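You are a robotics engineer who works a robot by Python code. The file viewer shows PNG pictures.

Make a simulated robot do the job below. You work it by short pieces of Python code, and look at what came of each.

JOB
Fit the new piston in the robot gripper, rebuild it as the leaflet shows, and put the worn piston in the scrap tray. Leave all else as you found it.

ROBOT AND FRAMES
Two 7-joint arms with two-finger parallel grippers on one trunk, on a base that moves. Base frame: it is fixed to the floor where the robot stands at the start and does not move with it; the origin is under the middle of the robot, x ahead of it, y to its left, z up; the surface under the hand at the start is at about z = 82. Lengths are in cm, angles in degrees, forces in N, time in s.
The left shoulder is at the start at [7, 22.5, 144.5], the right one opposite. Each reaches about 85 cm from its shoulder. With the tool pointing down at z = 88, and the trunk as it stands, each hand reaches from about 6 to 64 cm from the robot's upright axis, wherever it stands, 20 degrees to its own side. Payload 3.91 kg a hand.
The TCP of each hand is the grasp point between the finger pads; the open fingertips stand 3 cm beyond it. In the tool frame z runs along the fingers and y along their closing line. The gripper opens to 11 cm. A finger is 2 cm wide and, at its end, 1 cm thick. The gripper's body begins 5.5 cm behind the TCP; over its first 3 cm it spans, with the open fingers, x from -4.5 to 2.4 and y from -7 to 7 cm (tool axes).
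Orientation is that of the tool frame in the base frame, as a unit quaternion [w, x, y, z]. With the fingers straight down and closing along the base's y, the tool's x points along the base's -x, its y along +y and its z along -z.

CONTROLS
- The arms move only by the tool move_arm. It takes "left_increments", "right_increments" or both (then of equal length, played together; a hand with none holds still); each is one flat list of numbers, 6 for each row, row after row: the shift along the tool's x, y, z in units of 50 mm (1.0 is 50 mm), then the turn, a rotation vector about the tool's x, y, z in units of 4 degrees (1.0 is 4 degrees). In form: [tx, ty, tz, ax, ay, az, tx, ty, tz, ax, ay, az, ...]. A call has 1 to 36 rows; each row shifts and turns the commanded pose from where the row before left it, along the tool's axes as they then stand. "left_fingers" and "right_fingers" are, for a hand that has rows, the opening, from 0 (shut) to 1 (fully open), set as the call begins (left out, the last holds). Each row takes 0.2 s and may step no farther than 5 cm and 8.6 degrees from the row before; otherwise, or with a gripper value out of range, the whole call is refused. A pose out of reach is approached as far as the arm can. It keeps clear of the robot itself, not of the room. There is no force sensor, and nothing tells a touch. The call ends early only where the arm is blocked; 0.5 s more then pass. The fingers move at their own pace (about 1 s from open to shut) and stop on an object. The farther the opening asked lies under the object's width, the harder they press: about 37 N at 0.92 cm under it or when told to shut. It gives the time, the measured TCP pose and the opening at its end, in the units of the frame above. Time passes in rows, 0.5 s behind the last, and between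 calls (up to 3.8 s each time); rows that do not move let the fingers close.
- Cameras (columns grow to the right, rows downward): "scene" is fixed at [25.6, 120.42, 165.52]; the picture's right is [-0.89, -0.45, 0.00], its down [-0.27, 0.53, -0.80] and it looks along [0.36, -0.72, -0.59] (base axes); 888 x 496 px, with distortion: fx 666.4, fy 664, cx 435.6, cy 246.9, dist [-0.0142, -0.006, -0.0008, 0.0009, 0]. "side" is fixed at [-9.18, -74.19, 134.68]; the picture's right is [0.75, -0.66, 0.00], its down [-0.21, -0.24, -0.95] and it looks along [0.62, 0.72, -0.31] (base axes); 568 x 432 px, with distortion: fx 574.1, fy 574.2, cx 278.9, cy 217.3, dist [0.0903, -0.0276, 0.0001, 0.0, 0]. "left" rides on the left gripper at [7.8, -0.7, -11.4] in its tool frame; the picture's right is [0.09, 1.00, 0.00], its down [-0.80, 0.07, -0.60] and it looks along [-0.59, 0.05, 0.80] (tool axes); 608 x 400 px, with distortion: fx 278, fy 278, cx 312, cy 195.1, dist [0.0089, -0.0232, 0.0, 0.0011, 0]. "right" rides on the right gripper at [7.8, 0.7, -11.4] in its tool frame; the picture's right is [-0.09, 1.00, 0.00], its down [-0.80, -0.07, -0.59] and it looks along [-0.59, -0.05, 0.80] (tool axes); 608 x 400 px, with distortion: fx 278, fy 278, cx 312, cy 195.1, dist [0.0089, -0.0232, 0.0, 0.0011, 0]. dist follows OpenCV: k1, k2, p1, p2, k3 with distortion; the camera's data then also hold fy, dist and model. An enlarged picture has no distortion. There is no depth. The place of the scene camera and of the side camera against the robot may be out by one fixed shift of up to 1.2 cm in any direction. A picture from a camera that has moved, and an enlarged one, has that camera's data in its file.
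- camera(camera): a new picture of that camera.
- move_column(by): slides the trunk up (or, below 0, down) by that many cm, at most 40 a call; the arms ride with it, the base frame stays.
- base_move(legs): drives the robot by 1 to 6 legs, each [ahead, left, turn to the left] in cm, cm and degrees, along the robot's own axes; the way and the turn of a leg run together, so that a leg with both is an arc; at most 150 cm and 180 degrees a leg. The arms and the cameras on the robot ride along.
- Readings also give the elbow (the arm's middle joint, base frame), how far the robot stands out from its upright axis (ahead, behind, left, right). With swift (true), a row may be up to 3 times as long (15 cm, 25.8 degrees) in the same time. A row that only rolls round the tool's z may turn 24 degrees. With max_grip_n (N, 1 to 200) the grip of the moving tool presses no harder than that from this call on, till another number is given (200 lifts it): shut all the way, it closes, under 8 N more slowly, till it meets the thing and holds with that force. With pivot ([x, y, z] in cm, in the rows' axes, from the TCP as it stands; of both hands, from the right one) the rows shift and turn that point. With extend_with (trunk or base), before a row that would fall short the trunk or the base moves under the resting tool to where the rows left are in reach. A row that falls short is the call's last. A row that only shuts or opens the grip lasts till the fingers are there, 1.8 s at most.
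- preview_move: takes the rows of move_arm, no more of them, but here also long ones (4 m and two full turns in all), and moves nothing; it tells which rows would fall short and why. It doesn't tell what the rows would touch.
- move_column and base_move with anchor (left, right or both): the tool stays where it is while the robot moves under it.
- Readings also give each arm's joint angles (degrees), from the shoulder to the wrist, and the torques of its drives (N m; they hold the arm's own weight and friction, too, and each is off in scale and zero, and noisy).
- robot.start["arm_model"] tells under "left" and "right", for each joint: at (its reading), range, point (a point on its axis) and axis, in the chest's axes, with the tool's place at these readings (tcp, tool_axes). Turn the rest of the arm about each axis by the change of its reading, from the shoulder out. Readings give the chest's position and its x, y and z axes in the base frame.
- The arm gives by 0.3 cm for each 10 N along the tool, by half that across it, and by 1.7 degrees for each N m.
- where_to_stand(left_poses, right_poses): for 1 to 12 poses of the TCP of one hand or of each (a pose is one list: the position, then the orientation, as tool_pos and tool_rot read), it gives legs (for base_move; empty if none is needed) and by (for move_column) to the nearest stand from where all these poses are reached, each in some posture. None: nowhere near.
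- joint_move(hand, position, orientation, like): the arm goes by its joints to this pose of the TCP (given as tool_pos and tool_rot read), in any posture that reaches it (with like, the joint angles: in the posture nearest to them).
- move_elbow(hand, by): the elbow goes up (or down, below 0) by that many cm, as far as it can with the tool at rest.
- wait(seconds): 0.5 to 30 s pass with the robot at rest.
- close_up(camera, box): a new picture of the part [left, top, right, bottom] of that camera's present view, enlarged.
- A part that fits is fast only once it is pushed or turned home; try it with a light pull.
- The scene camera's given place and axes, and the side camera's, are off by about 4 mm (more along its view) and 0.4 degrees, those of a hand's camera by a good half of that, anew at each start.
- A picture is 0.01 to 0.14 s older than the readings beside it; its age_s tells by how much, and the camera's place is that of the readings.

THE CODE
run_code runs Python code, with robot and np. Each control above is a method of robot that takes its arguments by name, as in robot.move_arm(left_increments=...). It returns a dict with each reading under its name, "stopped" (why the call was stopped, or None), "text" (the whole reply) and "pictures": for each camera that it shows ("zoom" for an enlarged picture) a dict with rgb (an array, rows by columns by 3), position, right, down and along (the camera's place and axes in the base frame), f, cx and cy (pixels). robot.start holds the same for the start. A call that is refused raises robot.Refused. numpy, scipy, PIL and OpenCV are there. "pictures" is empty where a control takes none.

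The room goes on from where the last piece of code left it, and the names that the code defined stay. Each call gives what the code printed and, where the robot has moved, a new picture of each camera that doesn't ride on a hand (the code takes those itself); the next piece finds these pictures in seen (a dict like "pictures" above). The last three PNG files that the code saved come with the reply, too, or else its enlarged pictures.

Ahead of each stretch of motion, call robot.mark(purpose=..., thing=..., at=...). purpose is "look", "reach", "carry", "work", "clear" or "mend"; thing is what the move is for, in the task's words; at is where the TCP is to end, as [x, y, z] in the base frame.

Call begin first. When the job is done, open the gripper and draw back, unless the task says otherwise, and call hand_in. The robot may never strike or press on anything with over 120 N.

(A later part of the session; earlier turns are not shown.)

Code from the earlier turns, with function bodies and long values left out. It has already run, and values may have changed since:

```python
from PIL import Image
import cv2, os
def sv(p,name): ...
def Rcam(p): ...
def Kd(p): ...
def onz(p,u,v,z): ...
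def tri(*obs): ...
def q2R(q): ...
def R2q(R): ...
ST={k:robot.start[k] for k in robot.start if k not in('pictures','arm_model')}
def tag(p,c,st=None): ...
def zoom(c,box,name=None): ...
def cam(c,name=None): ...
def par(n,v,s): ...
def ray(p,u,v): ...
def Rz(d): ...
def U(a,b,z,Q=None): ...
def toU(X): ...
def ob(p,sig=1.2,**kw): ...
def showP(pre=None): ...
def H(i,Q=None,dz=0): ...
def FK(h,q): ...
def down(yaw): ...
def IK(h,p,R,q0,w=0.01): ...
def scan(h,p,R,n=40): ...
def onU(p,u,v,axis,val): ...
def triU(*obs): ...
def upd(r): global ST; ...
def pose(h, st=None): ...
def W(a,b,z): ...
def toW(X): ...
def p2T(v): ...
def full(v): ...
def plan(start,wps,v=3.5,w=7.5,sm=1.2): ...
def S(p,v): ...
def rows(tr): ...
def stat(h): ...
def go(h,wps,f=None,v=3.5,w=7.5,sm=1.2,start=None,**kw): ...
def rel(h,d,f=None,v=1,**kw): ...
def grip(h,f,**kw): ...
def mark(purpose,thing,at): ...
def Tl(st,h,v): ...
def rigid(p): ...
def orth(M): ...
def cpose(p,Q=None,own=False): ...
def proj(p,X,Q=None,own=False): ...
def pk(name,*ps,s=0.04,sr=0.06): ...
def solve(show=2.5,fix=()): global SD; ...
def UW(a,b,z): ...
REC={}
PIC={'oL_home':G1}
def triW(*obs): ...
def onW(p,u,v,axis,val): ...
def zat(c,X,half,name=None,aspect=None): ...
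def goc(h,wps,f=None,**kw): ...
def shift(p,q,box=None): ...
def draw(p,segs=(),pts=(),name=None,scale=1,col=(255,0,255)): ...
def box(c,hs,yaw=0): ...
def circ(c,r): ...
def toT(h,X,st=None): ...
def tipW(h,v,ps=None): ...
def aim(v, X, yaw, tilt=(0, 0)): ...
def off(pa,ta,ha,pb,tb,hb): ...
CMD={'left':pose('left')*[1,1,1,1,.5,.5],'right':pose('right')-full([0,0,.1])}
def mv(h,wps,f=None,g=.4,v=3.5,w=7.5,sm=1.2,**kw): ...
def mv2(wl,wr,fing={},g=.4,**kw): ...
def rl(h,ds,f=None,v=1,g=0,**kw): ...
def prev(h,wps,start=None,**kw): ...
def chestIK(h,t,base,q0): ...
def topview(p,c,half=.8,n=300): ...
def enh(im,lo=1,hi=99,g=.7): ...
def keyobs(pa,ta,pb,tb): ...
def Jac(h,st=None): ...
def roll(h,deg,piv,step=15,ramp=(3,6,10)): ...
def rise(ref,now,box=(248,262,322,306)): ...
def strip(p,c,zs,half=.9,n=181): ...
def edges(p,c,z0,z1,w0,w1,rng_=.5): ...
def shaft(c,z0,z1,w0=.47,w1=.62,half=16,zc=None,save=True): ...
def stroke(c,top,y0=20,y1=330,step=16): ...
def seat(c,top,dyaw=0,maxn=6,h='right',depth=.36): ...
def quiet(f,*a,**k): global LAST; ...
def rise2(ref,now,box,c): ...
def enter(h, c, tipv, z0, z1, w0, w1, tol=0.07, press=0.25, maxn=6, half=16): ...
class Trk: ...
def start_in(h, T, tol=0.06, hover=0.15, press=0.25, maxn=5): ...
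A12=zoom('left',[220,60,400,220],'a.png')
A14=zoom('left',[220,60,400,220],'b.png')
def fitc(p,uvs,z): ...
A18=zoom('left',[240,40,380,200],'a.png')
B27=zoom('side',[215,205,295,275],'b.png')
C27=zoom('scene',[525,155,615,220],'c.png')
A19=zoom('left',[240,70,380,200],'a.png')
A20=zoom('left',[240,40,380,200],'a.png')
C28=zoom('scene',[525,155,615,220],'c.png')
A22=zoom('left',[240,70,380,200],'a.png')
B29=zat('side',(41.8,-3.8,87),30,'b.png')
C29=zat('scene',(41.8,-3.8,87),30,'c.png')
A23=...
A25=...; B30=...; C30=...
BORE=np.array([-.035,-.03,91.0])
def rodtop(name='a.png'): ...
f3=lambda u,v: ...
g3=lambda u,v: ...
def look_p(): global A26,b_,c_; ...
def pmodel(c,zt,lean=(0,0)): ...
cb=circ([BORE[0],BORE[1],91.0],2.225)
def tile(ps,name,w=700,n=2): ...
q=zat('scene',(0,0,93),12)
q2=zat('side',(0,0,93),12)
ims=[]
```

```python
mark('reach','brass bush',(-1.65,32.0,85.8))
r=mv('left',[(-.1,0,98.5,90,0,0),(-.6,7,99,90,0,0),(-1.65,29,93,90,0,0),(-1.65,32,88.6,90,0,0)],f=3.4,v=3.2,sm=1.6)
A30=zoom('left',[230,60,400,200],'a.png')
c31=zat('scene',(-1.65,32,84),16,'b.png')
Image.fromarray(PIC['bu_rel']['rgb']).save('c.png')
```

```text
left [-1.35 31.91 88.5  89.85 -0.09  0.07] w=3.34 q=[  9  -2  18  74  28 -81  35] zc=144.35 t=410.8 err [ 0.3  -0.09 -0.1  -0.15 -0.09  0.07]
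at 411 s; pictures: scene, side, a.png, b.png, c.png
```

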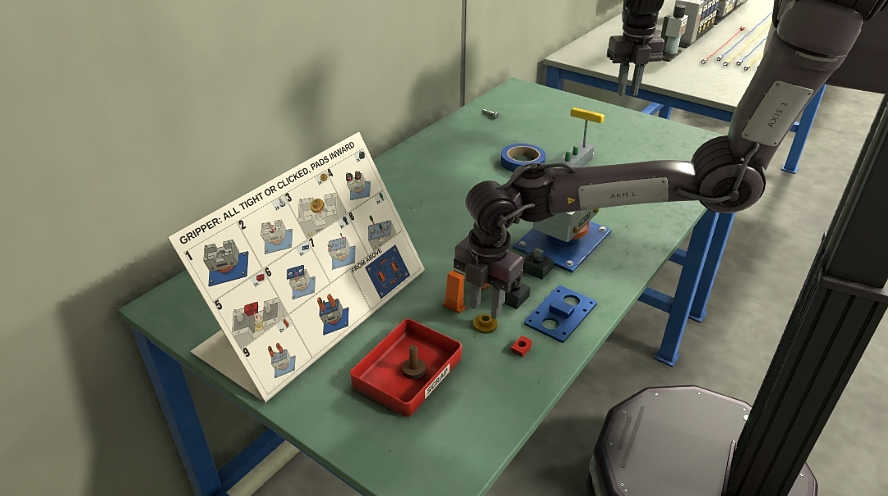

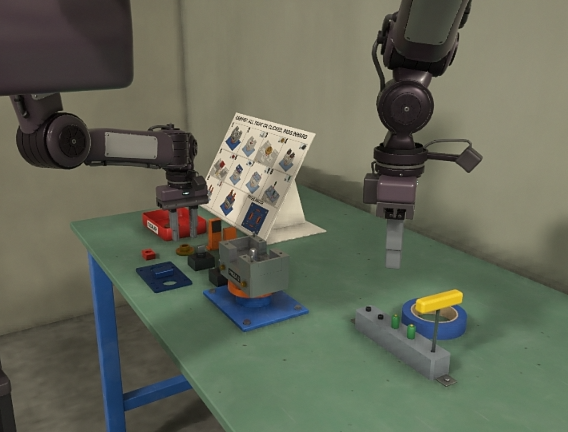

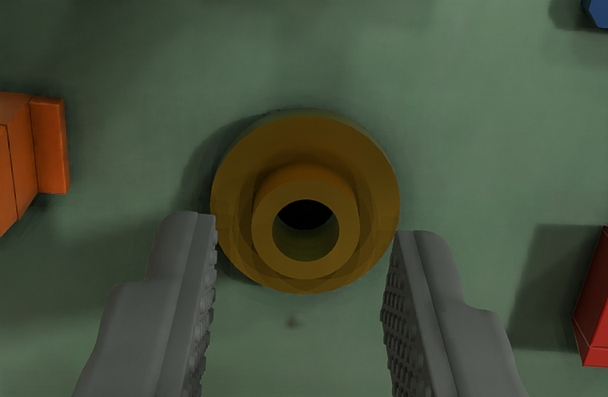

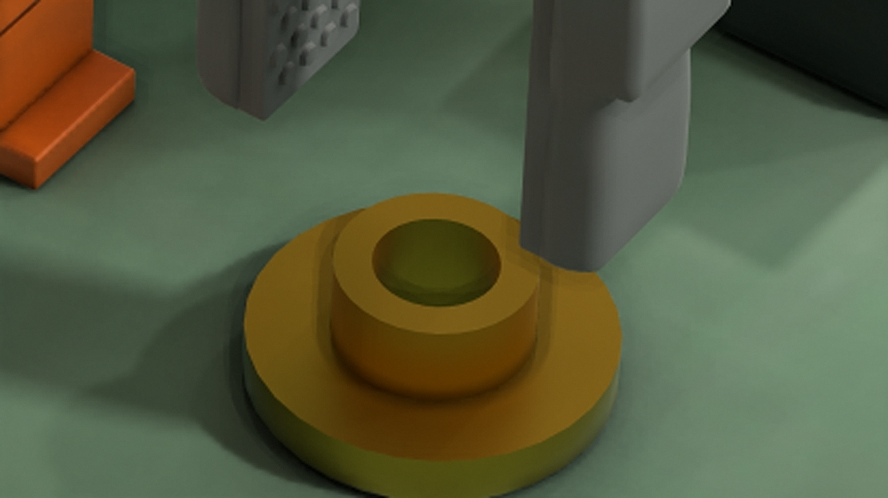

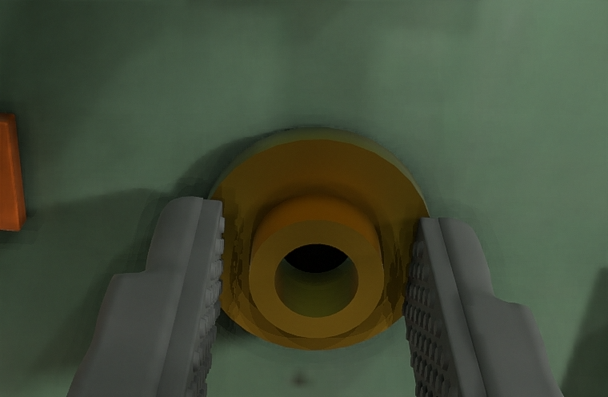

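```python
print(triW((A30,305.5,231),(c31,436.5,262.5)))
X=onW(c31,436.5,262.5,2,83.7); print(X, onW(A30,305.5,231,2,83.7))
```

```text
(array([-1.52, 31.99, 83.71]), array([0.03, 0.03]))
[-1.54 31.97 83.7 ] [-1.5  32.01 83.7 ]
at 411 s; pictures: none, as the robot has not moved
```

```python
r=mv('left',[(-1.58,32.02,85.85,90,0,0)],v=1.5,sm=1)
grip('left',0)
PIC['bu_g2']=zoom('left',[230,60,400,200],'a.png'); REC['bu_g2']=pose('left')
w=ST['left_grip_width']
if 2.1<w<2.5:
    mark('carry','brass bush',(0,0,94.05))
    r=mv('left',[(-1.55,31.5,90,90,0,0),(-1.2,24,97,90,0,0),(-.3,7,100,90,0,0),S((-.1,0,99.6,90,0,0),2),S((-.1,-.03,97.9,90,0,0),1)],v=2.6,sm=1.9)
    A31=zoom('left',[230,60,400,200],'b.png')
    B31=zat('side',(0,0,94),18); C31=zat('scene',(0,0,94),16)
    Image.fromarray(np.hstack([B31['rgb'][:434],C31['rgb'][32:466,94:794]])).save('c.png')
```

```text
left [-1.46 31.83 85.76 89.85 -0.01  0.16] w=3.34 q=[ 11  -3  21  68  26 -75  35] zc=144.35 t=411.7 err [ 0.12 -0.19 -0.09 -0.15 -0.01  0.16]
left [-1.48 31.89 85.93 89.85 -0.01  0.16] w=2.33 q=[ 11  -3  21  68  26 -75  35] zc=144.36 t=412.5
left [ 0.06 -0.12 98.05 90.33 -0.09  0.07] w=2.32 q=[  8   2 -42  91  46 -99  76] zc=144.43 t=416.8 err [ 0.16 -0.09  0.15  0.33 -0.09  0.07]
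at 417 s; pictures: scene, side, a.png, b.png, c.png
```

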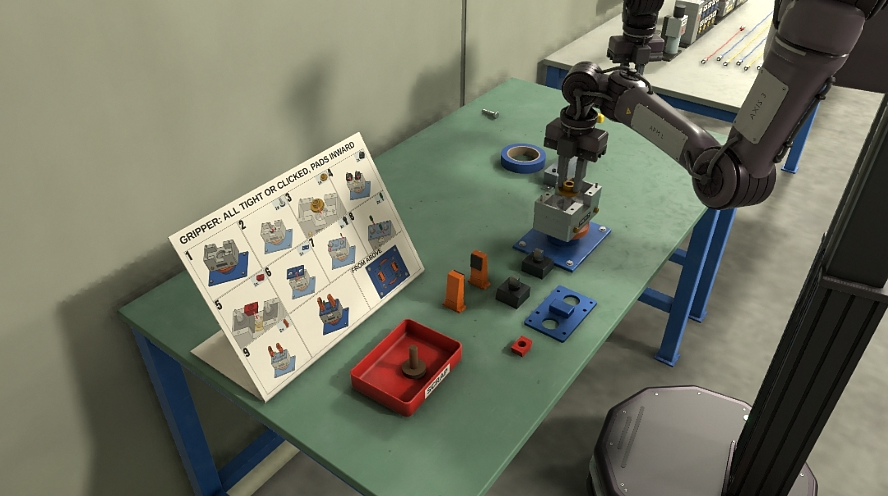

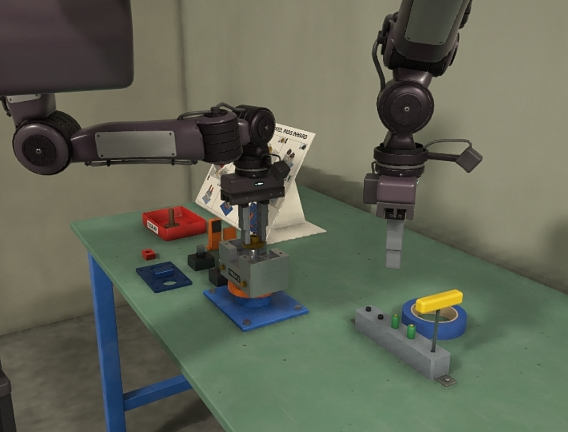

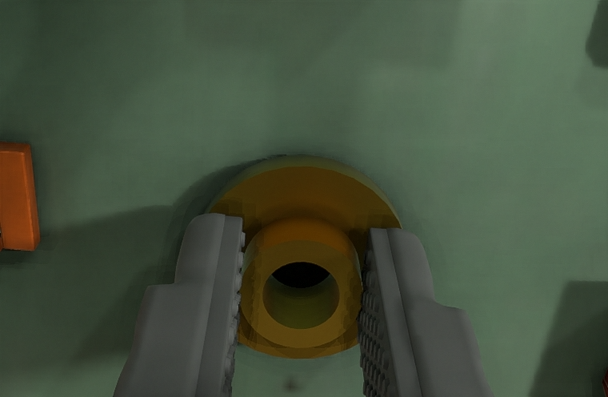

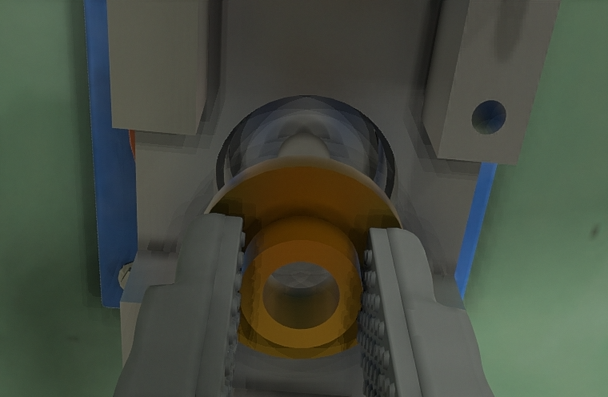

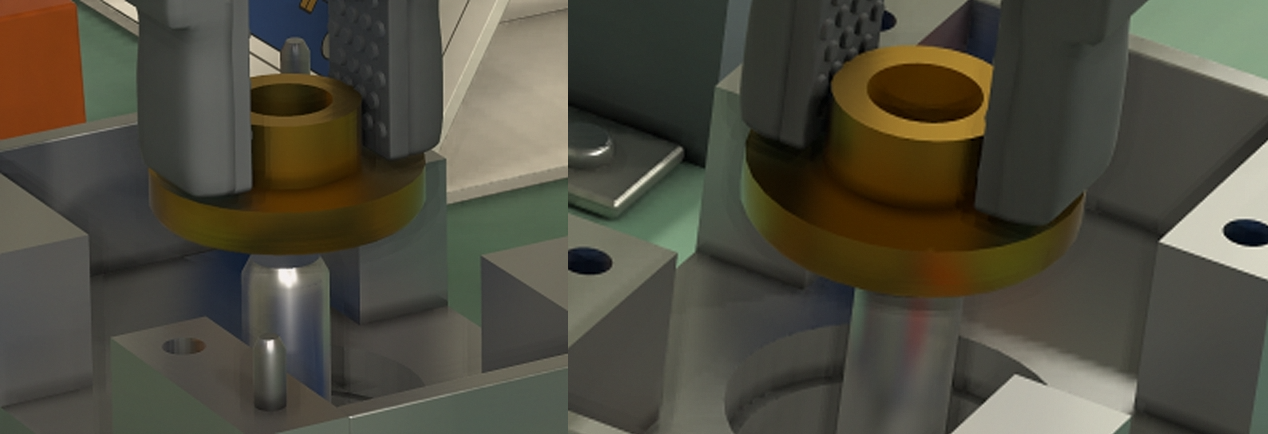

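```python
Xb,e=triW((B31,286.5,99.5),(C31,926-568+94,92+32),(A31,301,290)); print(Xb,e)
ims=[]
for p in (B31,C31):
    p_=dict(p); p_['rgb']=enh(p['rgb']); z=Xb[2]
    ims.append(draw(p_,circ([*BORE[:2],z],.75)+circ([*BORE[:2],z],1.175)+circ([*BORE[:2],z-.95],2.2)+circ([*BORE[:2],z-1.65],2.2)+circ([*BORE[:2],93.07],.7),scale=2))
Image.fromarray(np.hstack([ims[0][:700,250:900],ims[1][60:760,500:1300]])).save('a.png')
```

```text
[ 0.09  0.03 95.92] [0.05 0.04 0.05]
at 417 s; pictures: a.png
```

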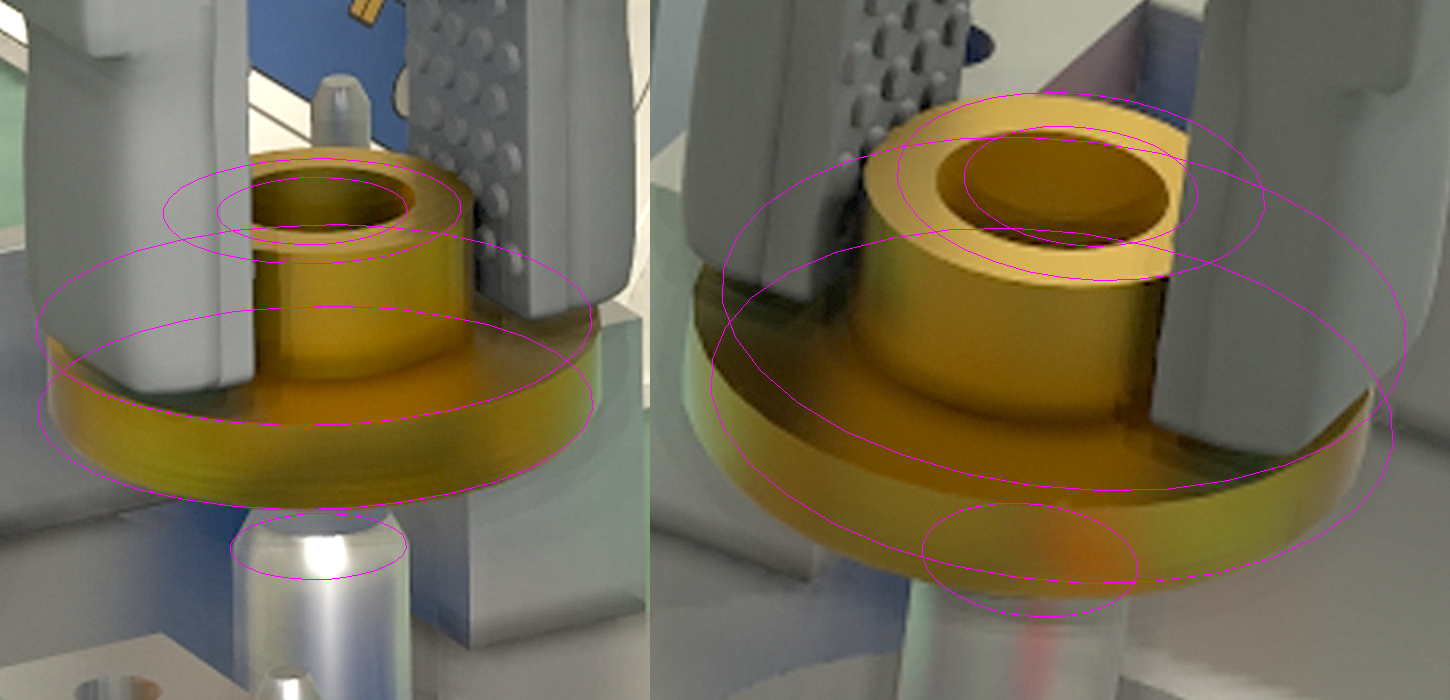

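```python
r=rl('left',[(-.13,-.09,-.6),(-.13,-.09,-2.8)],v=.7,sm=1)
A32=zoom('left',[230,60,400,200],'b.png')
B32=zat('side',(0,0,92.5),18); C32=zat('scene',(0,0,92.5),16)
Image.fromarray(np.hstack([B32['rgb'][:434],C32['rgb'][32:466,94:794]])).save('c.png')
```

```text
left [-0.25 -0.1  95.09 90.17 -0.09  0.07] w=2.32 q=[  5  -2 -39  87  45 -93  74] zc=144.43 t=418.5 err [-0.08  0.06 -0.07  0.04 -0.05  0.04]
at 419 s; pictures: scene, side, b.png, c.png
```

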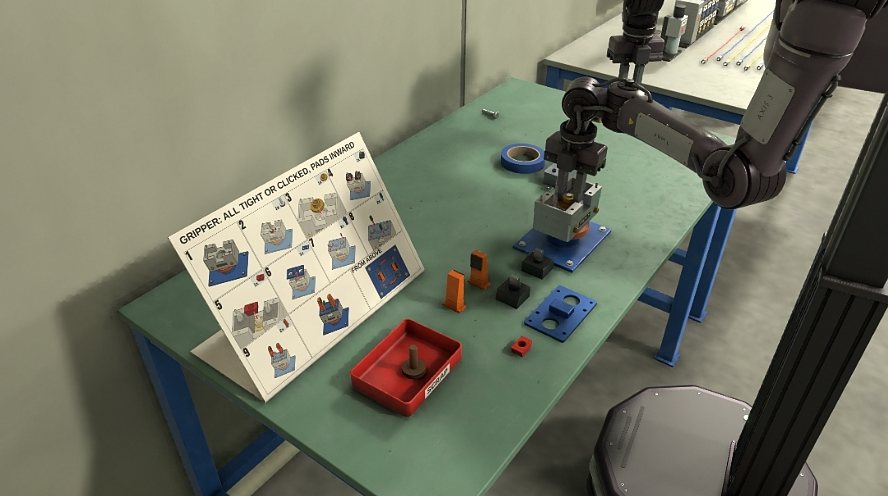

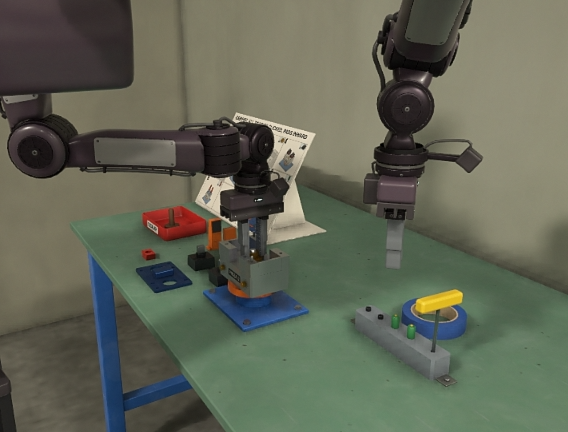

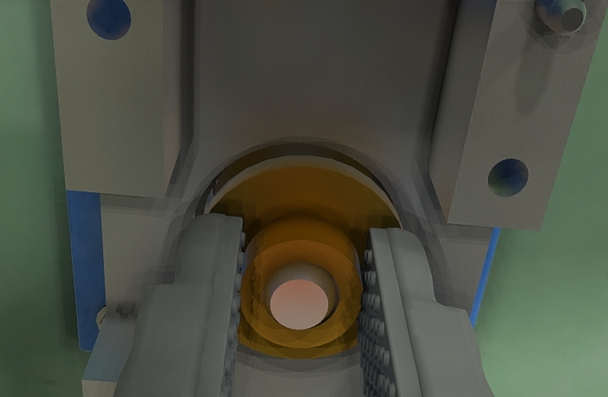

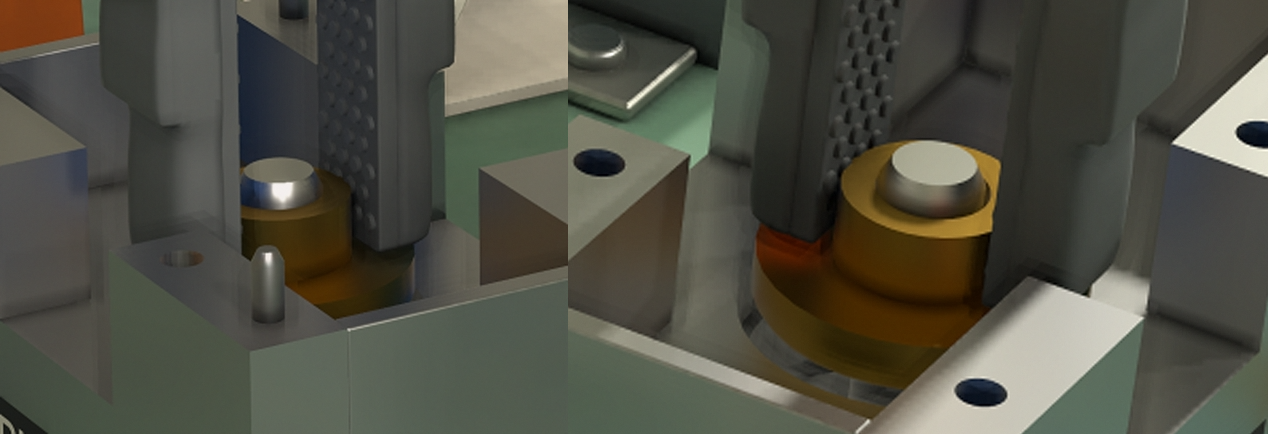

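```python
r=rl('left',[(.13,0,-.1),(.13,0,-1.25)],v=.45,sm=1)
A32=zoom('left',[230,60,400,200],'b.png')
B32=zat('side',(0,0,92.5),18); C32=zat('scene',(0,0,92.5),16)
ims=[]
for p in (B32,C32):
    p_=dict(p); p_['rgb']=enh(p['rgb']); ims.append(draw(p_,circ([*BORE[:2],91.95],1.175)))
Image.fromarray(np.hstack([ims[0][:434],ims[1][32:466,94:794]])).save('c.png'); print(ST['left_joint torques'])
```

```text
left [-0.02 -0.05 94.05 90.33 -0.09  0.07] w=2.32 q=[  5  -3 -37  85  44 -91  73] zc=144.49 t=419.6 err [ 0.01  0.1   0.14  0.2  -0.05  0.04]
[6.67, -6.15, 0.29, 5.89, 0.06, 0.33, -0.12]
at 420 s; pictures: scene, side, b.png, c.png
```

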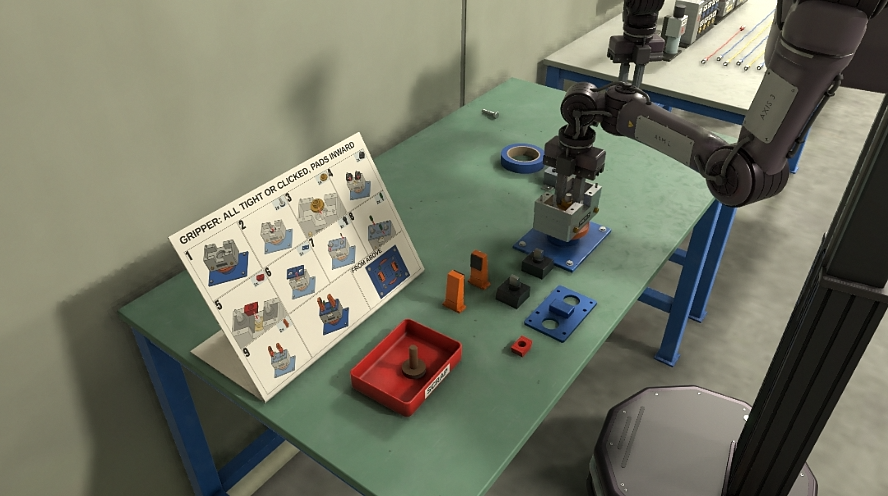

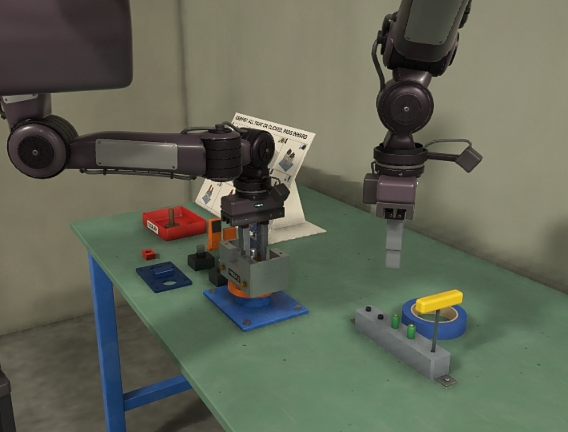

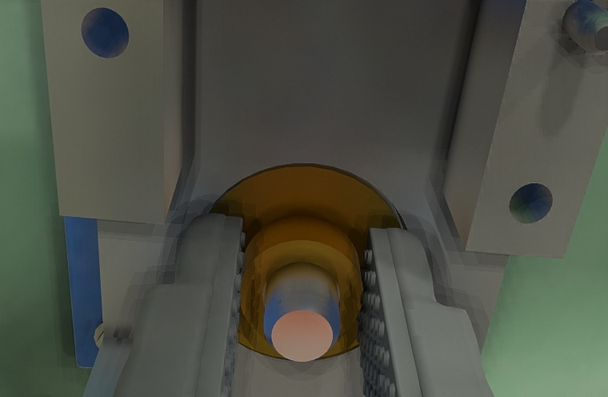

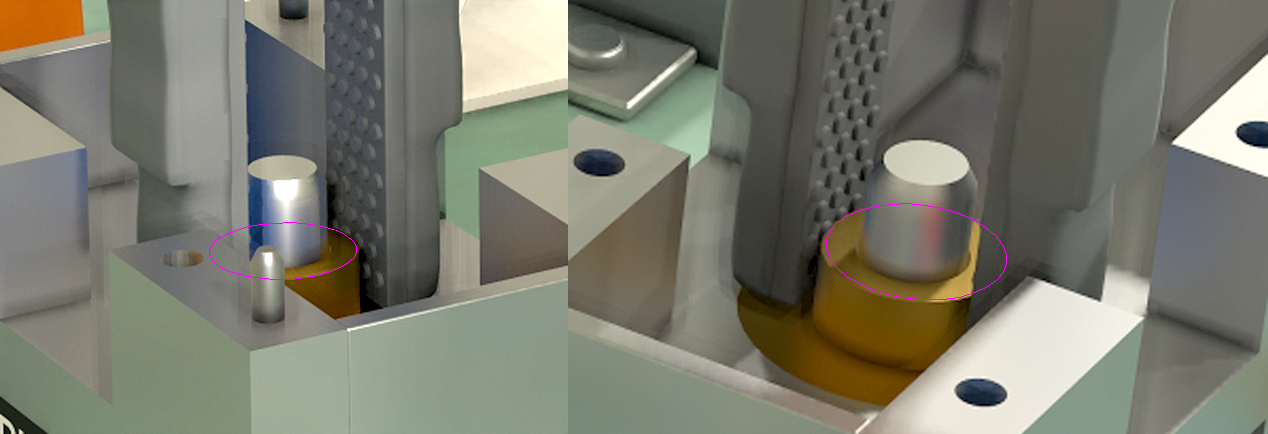

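```python
mark('work','brass bush',(0,0,93.9))
r=rl('left',[(0,0,-.5)],v=.3,sm=1); print(ST['left_joint torques'])
C33=zat('scene',(0,0,92.5),16); print(shift(C32,C33,(330,280,480,420)))
l1=zoom('scene',[190,160,400,290],'a.png'); l2=zoom('scene',[215,235,425,390],'b.png')
```

```text
left [-0.02 -0.06 94.04 90.33  0.01 -0.16] w=2.33 q=[  5  -3 -37  84  44 -90  73] zc=144.45 t=420.5 err [ 0.02  0.09  0.63  0.2   0.05 -0.19]
[4.32, -5.86, -0.46, 3.22, -0.08, 0.25, -0.09]
(array([-0.04, -0.07]), 1.0)
at 420 s; pictures: scene, side, a.png, b.png
```

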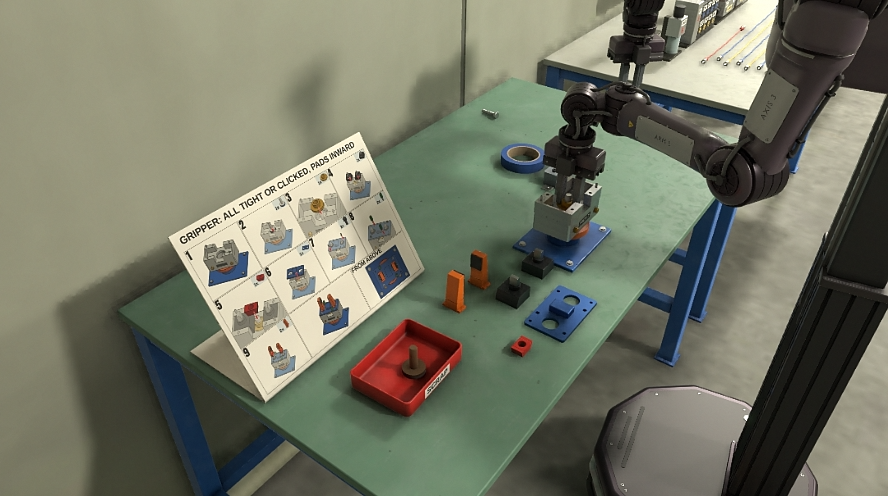

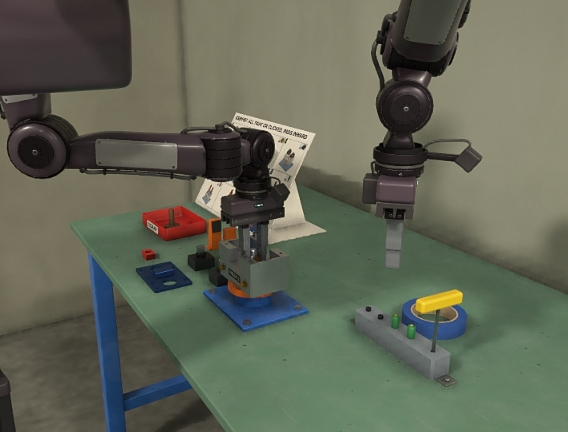

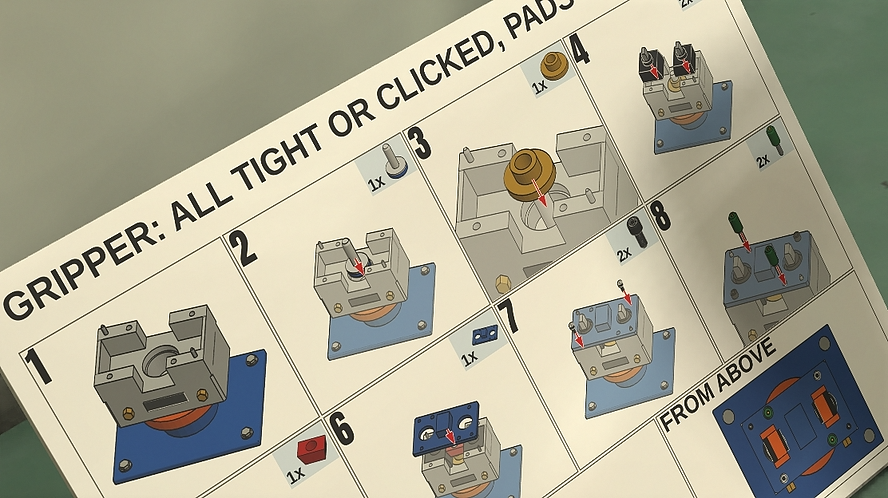

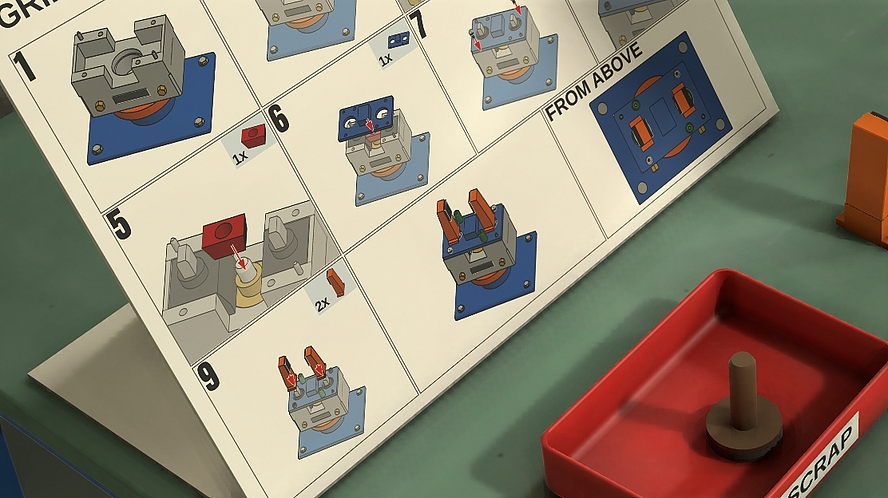

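```python
mark('clear','brass bush',(0,0,98.5))
r=rl('left',[(0,0,.65),(0,0,.65)],f=3.4,v=.3,sm=1)
mark('reach','left jaw',(-.82,12.4,88.55))
r=mv('left',[(-.05,0,98.6,90,0,0),(-.4,7.5,99.2,90,0,0),(-.82,12.4,97.5,90,0,0),(-.82,12.4,91.3,90,0,0)],v=3,sm=1.4)
A34=zoom('left',[220,50,410,200],'a.png')
C34=zat('scene',(-.82,12.4,86),16,'b.png'); B34=zat('side',(-.82,12.4,86),16,'c.png')
```

```text
left [-0.02 -0.22 94.02 90.17  0.23  0.1 ] w=3.4 q=[  5  -3 -37  85  45 -91  73] zc=144.46 t=421.5 err [ 0.01 -0.06 -0.04  0.04  0.27  0.07]
left [-0.72 12.32 91.44 90.17  0.07  0.09] w=3.4 q=[  0  -2 -16  87  41 -86  56] zc=144.43 t=423.9 err [ 0.1  -0.08  0.14  0.17  0.07  0.09]
at 424 s; pictures: scene, side, a.png, b.png, c.png
```

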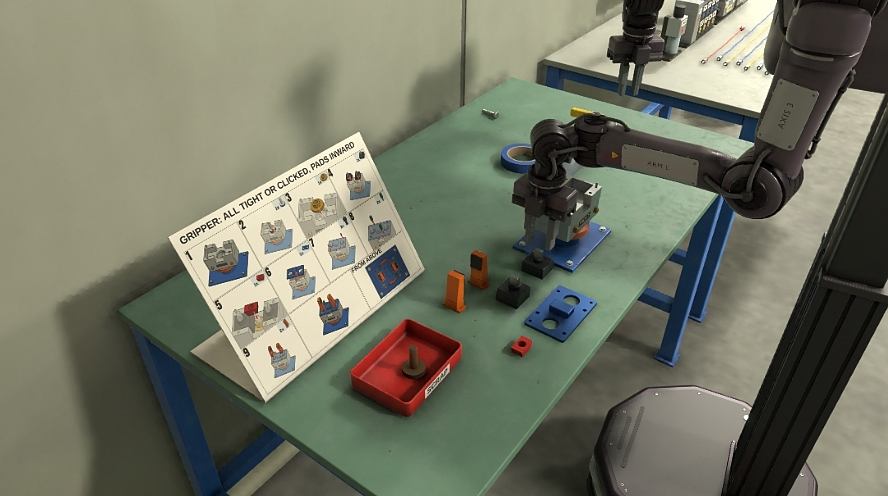

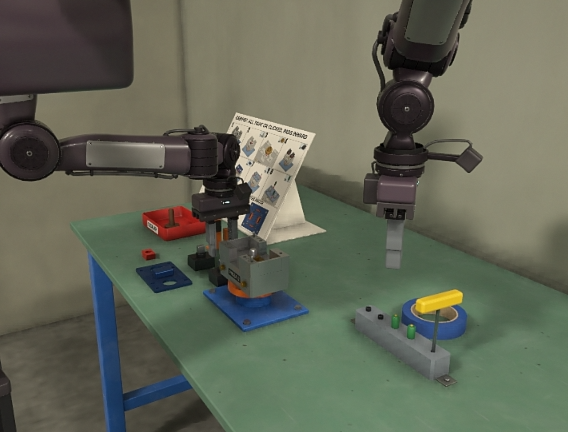

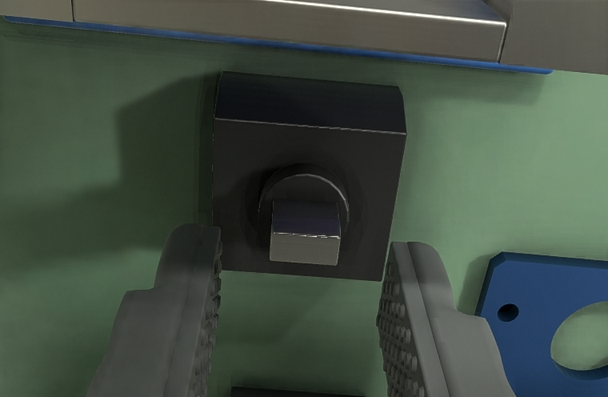

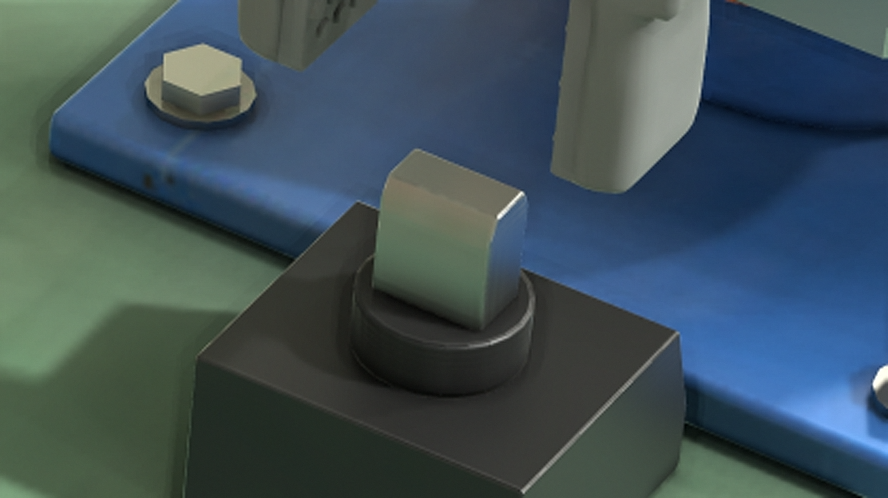

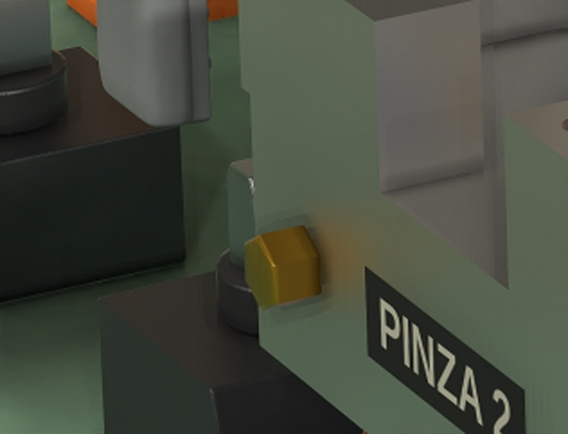

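```python
for uv in [(358,201),(679,332),(521,490),(197,358)]: print(onW(C34,*uv,2,84.6))
print(np.mean([onW(C34,*uv,2,87.25) for uv in [(416,149),(526,193),(500,220),(389,176)]],0))
print(triW((C34,457.7,184.5),(A34,305,249)))
print(triW((C34,679,332),(A34,406,134)),triW((C34,358,201),(A34,215,118)))
print(onW(C34,481,330,0,-1.6), onW(C34,441,395,2,84.6))
tile([PIC['jL_home'],A12,PIC['jR_home'],A14],'a.png')
```

```text
[ 1.43 10.48 84.6 ]
[-3.28 10.44 84.6 ]
[-3.29 14.5  84.6 ]
[ 1.37 14.61 84.6 ]
[-1.02 12.62 87.25]
(array([-0.87, 12.39, 87.05]), array([0.03, 0.03]))
(array([-3.19, 10.34, 84.5 ]), array([0.04, 0.04])) (array([ 1.5 , 10.38, 84.51]), array([0.02, 0.02]))
[-1.6  12.68 85.23] [-1.51 13.41 84.6 ]
at 424 s; pictures: a.png
```

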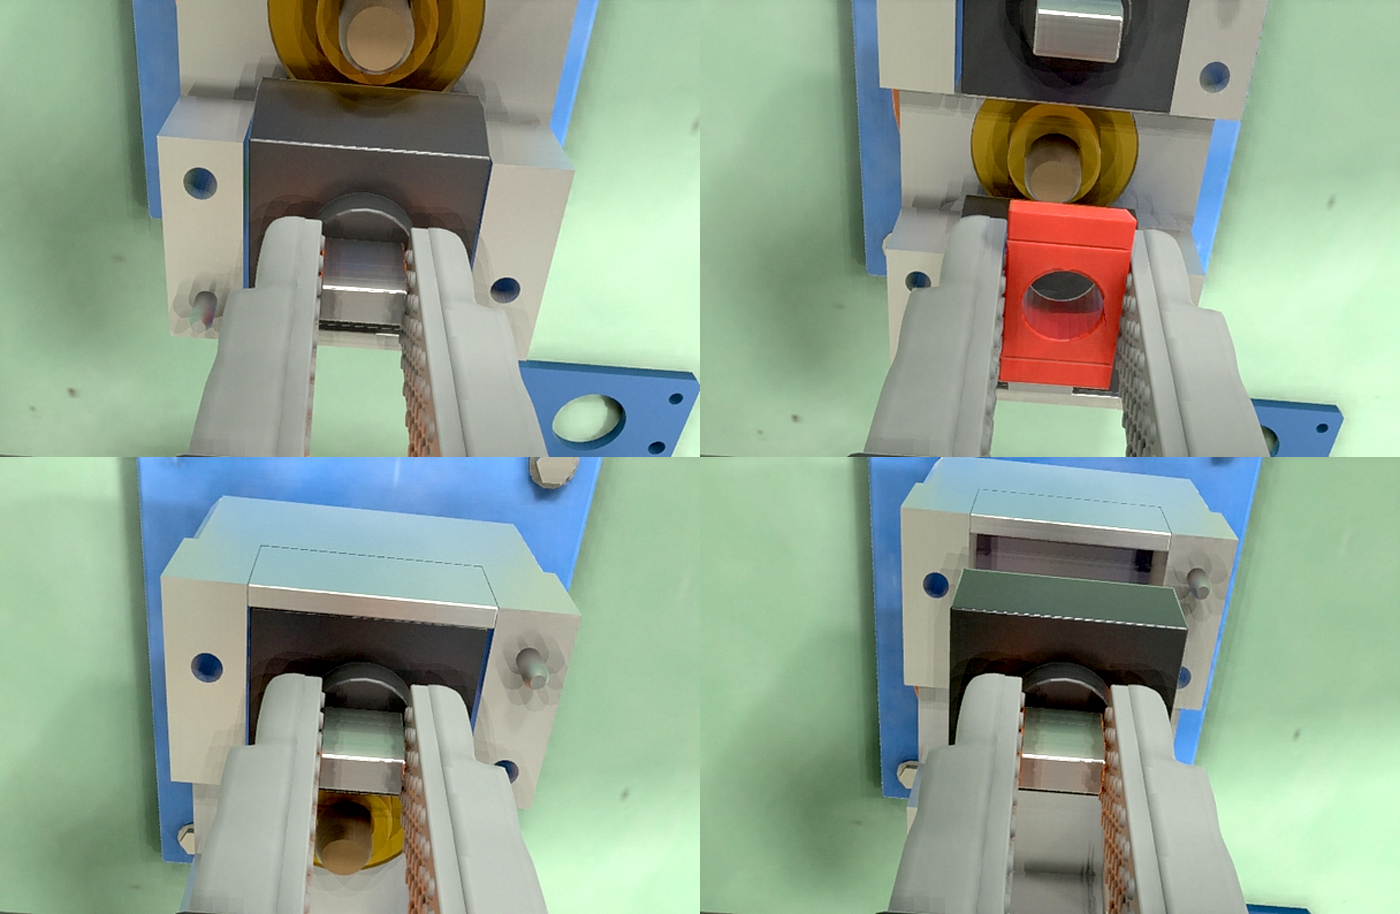

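```python
r=mv('left',[(-.85,12.42,88.45,90.5,0,0)],v=1.5,sm=1)
grip('left',0)
PIC['jL_g2']=zoom('left',[220,50,410,200],'a.png'); REC['jL_g2']=pose('left')
w=ST['left_grip_width']
if 1.4<w<1.7:
    mark('carry','left jaw',(-.1,3.95,97.4))
    r=mv('left',[(-.85,12.4,99,90.3,0,0),(-.7,11.3,101.6,90,0,0),(-.1,4.6,101.8,90,0,0),S((-.1,3.95,100.6,90,0,0),1)],v=2.0,sm=2)
    A35=zoom('left',[220,50,410,200],'b.png')
    B35=zat('side',(0,4,94.5),24); C35=zat('scene',(0,4,94.5),19)
    Image.fromarray(np.hstack([B35['rgb'][:434],C35['rgb'][32:466,94:794]])).save('c.png')
```

```text
left [-0.95 12.48 88.4  90.17  0.16  0.01] w=3.4 q=[ -1  -6 -12  82  38 -80  54] zc=144.43 t=424.9 err [-0.1   0.06 -0.05 -0.33  0.16  0.01]
left [-0.94 12.45 88.4  90.58  0.15  0.18] w=1.56 q=[  0  -6 -12  82  38 -80  55] zc=144.43 t=425.7
left [  0.04   4.11 100.74  90.17  -0.13  -0.34] w=1.55 q=[   8    6  -39   98   46 -104   73] zc=144.4 t=428.8 err [ 0.14  0.16  0.14  0.17 -0.13 -0.34]
at 429 s; pictures: scene, side, a.png, b.png, c.png
```

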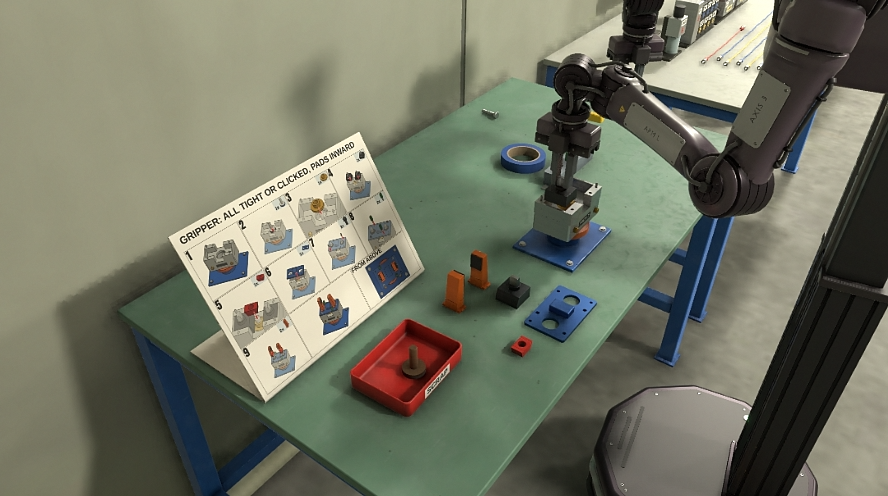

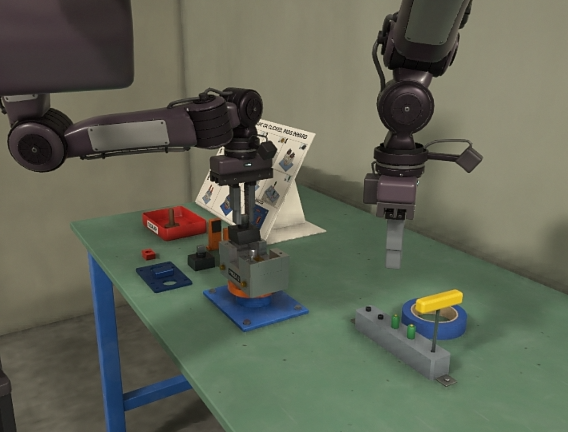

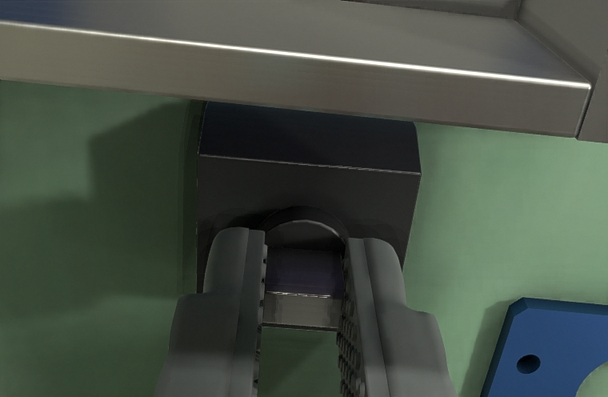

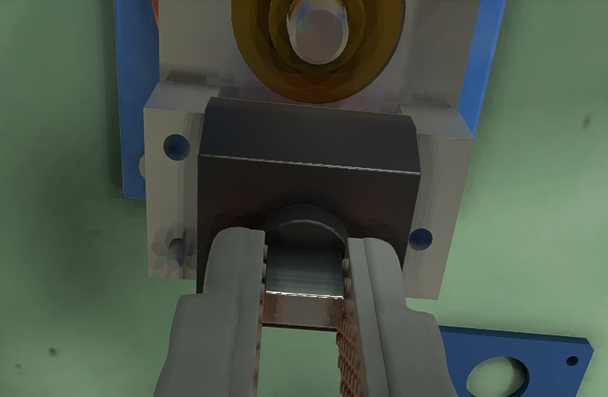

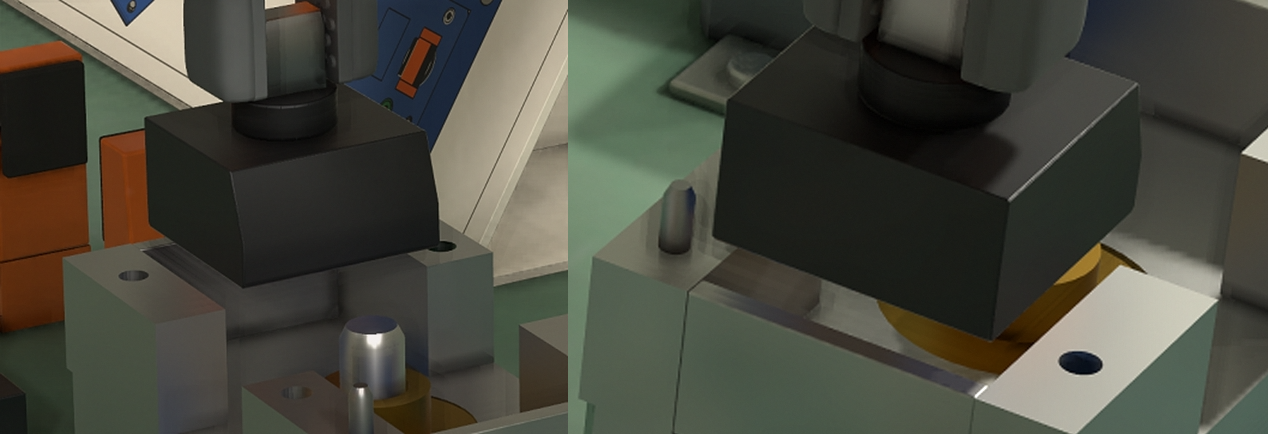

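```python
sc=lambda u,v:(u-568+94,v+32)
print('top -a+b',triW((B35,146,118),(C35,*sc(1007,199))))
print('top -a-b',triW((B35,232,171),(C35,*sc(1137,84)),(A35,420,174)))
print('top +a-b',triW((B35,423,132),(A35,198,154)))
print('bot -a+b',triW((B35,149,228),(C35,*sc(992,340))))
print('pocket',onW(C35,*sc(703,281),2,93.56),onW(C35,*sc(988,384),2,93.56),onW(B35,146,248,2,93.56),onW(B35,225,310,2,93.56),onW(C35,*sc(1118,266),2,93.56))
print('bot +a+b',onW(C35,*sc(713,236),2,94.4),'bot -a-b',onW(B35,243,286,2,94.4))
```

```text
top -a+b (array([-2.29,  5.94, 96.64]), array([0.01, 0.01]))
top -a-b (array([-2.29,  1.99, 96.69]), array([0.08, 0.06, 0.08]))
top +a-b (array([ 2.43,  2.1 , 96.6 ]), array([0.02, 0.02]))
bot -a+b (array([-2.33,  5.86, 94.12]), array([0.02, 0.02]))
pocket [ 2.36  6.2  93.56] [-2.46  6.14 93.56] [-2.32  6.1  93.56] [-2.51  1.92 93.56] [-2.49  2.05 93.56]
bot +a+b [ 2.28  6.2  94.4 ] bot -a-b [-2.51  1.05 94.4 ]
at 429 s; pictures: none, as the robot has not moved
```

```python
r=rl('left',[(-.08,.02,-.3),(-.08,.02,-1.1)],v=.5,sm=1)
e=pose('left')-CMD['left']
if e[2]<.25:
    r=rl('left',[(.03,0,-1.9),S((.03,0,-2.35),.3)],v=.9,sm=1)
A36=zoom('left',[220,50,410,200],'b.png'); print(ST['left_joint torques'])
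B36=zat('side',(0,4,94.5),24); C36=zat('scene',(0,4,94.5),19)
Image.fromarray(np.hstack([B36['rgb'][:434],C36['rgb'][32:466,94:794]])).save('c.png')
```

```text
left [-0.1   4.04 99.42 90.17  0.01 -0.16] w=1.55 q=[   7    5  -38   96   46 -102   72] zc=144.4 t=429.9 err [ 0.02  0.   -0.14  0.1   0.07 -0.03]
left [-0.1   4.03 97.61 90.17 -0.15 -0.18] w=1.55 q=[  5   3 -36  93  45 -98  70] zc=144.48 t=431.1 err [-0.01 -0.01  0.4   0.1  -0.09 -0.04]
[6.78, -5.08, 0.43, 5.27, 0.07, 0.13, -0.12]
at 431 s; pictures: scene, side, b.png, c.png
```

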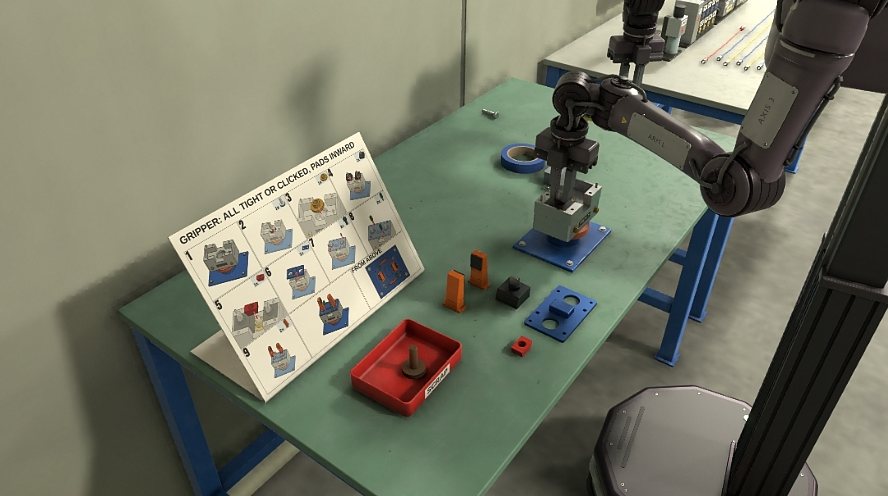

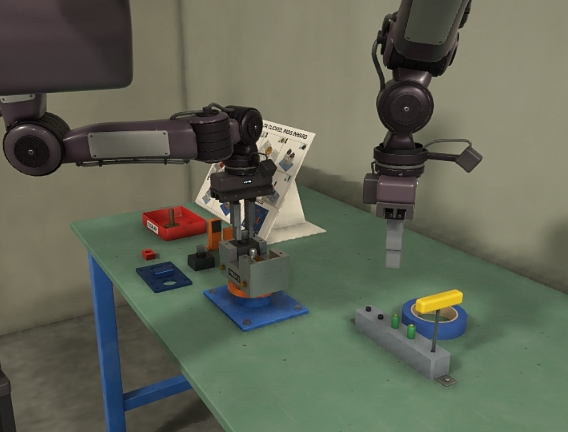

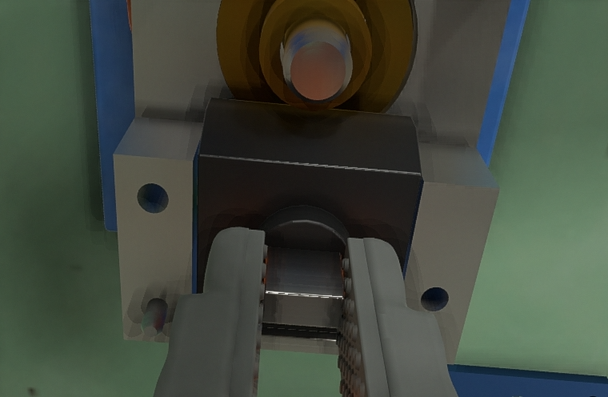

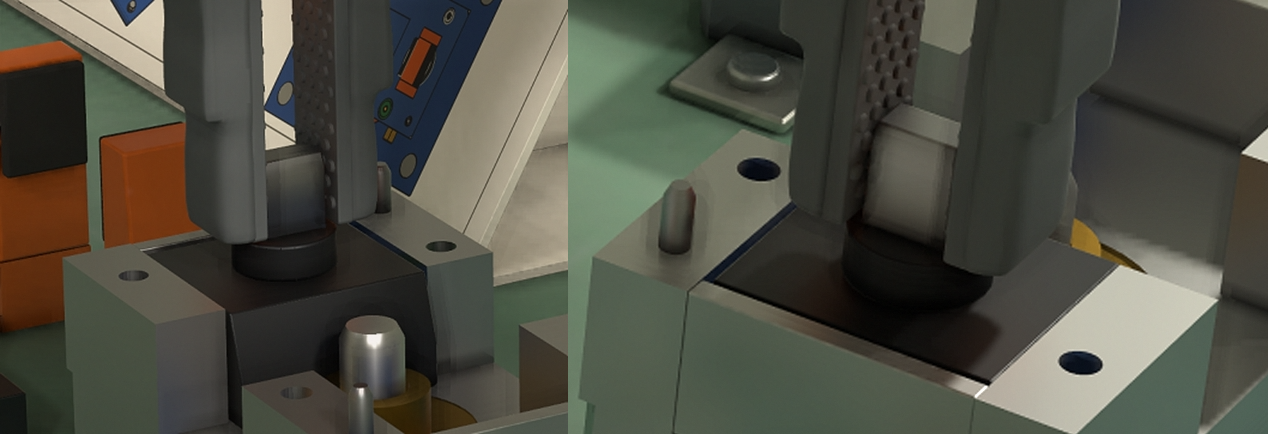

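```python
print('top +a-b',triW((B36,425,273),(A36,199,154)),'top -a-b',triW((B36,232,316),(A36,420,174)))
mark('clear','left jaw',(-.1,4,100.5))
r=rl('left',[(0,0,.4),(0,0,.4)],f=3.4,v=.3,sm=1)
mark('reach','right jaw',(-1.4,22,88.5))
r=mv('left',[(-.1,4.05,100.6,90,0,0),(-.6,10,100.4,90,0,0),(-1.4,21,95,90,0,0),(-1.4,22,91.3,90,0,0)],v=3,sm=1.4)
A37=zoom('left',[220,50,410,200],'a.png')
C37=zat('scene',(-1.4,22,86),16,'b.png'); zat('scene',(0,2,94),22,'c.png');
```

```text
top +a-b (array([ 2.32,  2.  , 93.4 ]), array([0.07, 0.07])) top -a-b (array([-2.4 ,  1.98, 93.41]), array([0.08, 0.08]))
left [-0.14  4.04 97.64 90.08 -0.16 -0.01] w=3.38 q=[  5   3 -36  94  45 -98  70] zc=144.41 t=432.2 err [-0.05  0.    0.03  0.02 -0.11  0.12]
left [-1.41 21.88 91.36 90.08 -0.25  0.06] w=3.38 q=[  1  -3   0  86  37 -86  43] zc=144.41 t=434.6 err [-0.01 -0.12  0.06  0.08 -0.25  0.06]
at 435 s; pictures: scene, side, a.png, b.png, c.png
```

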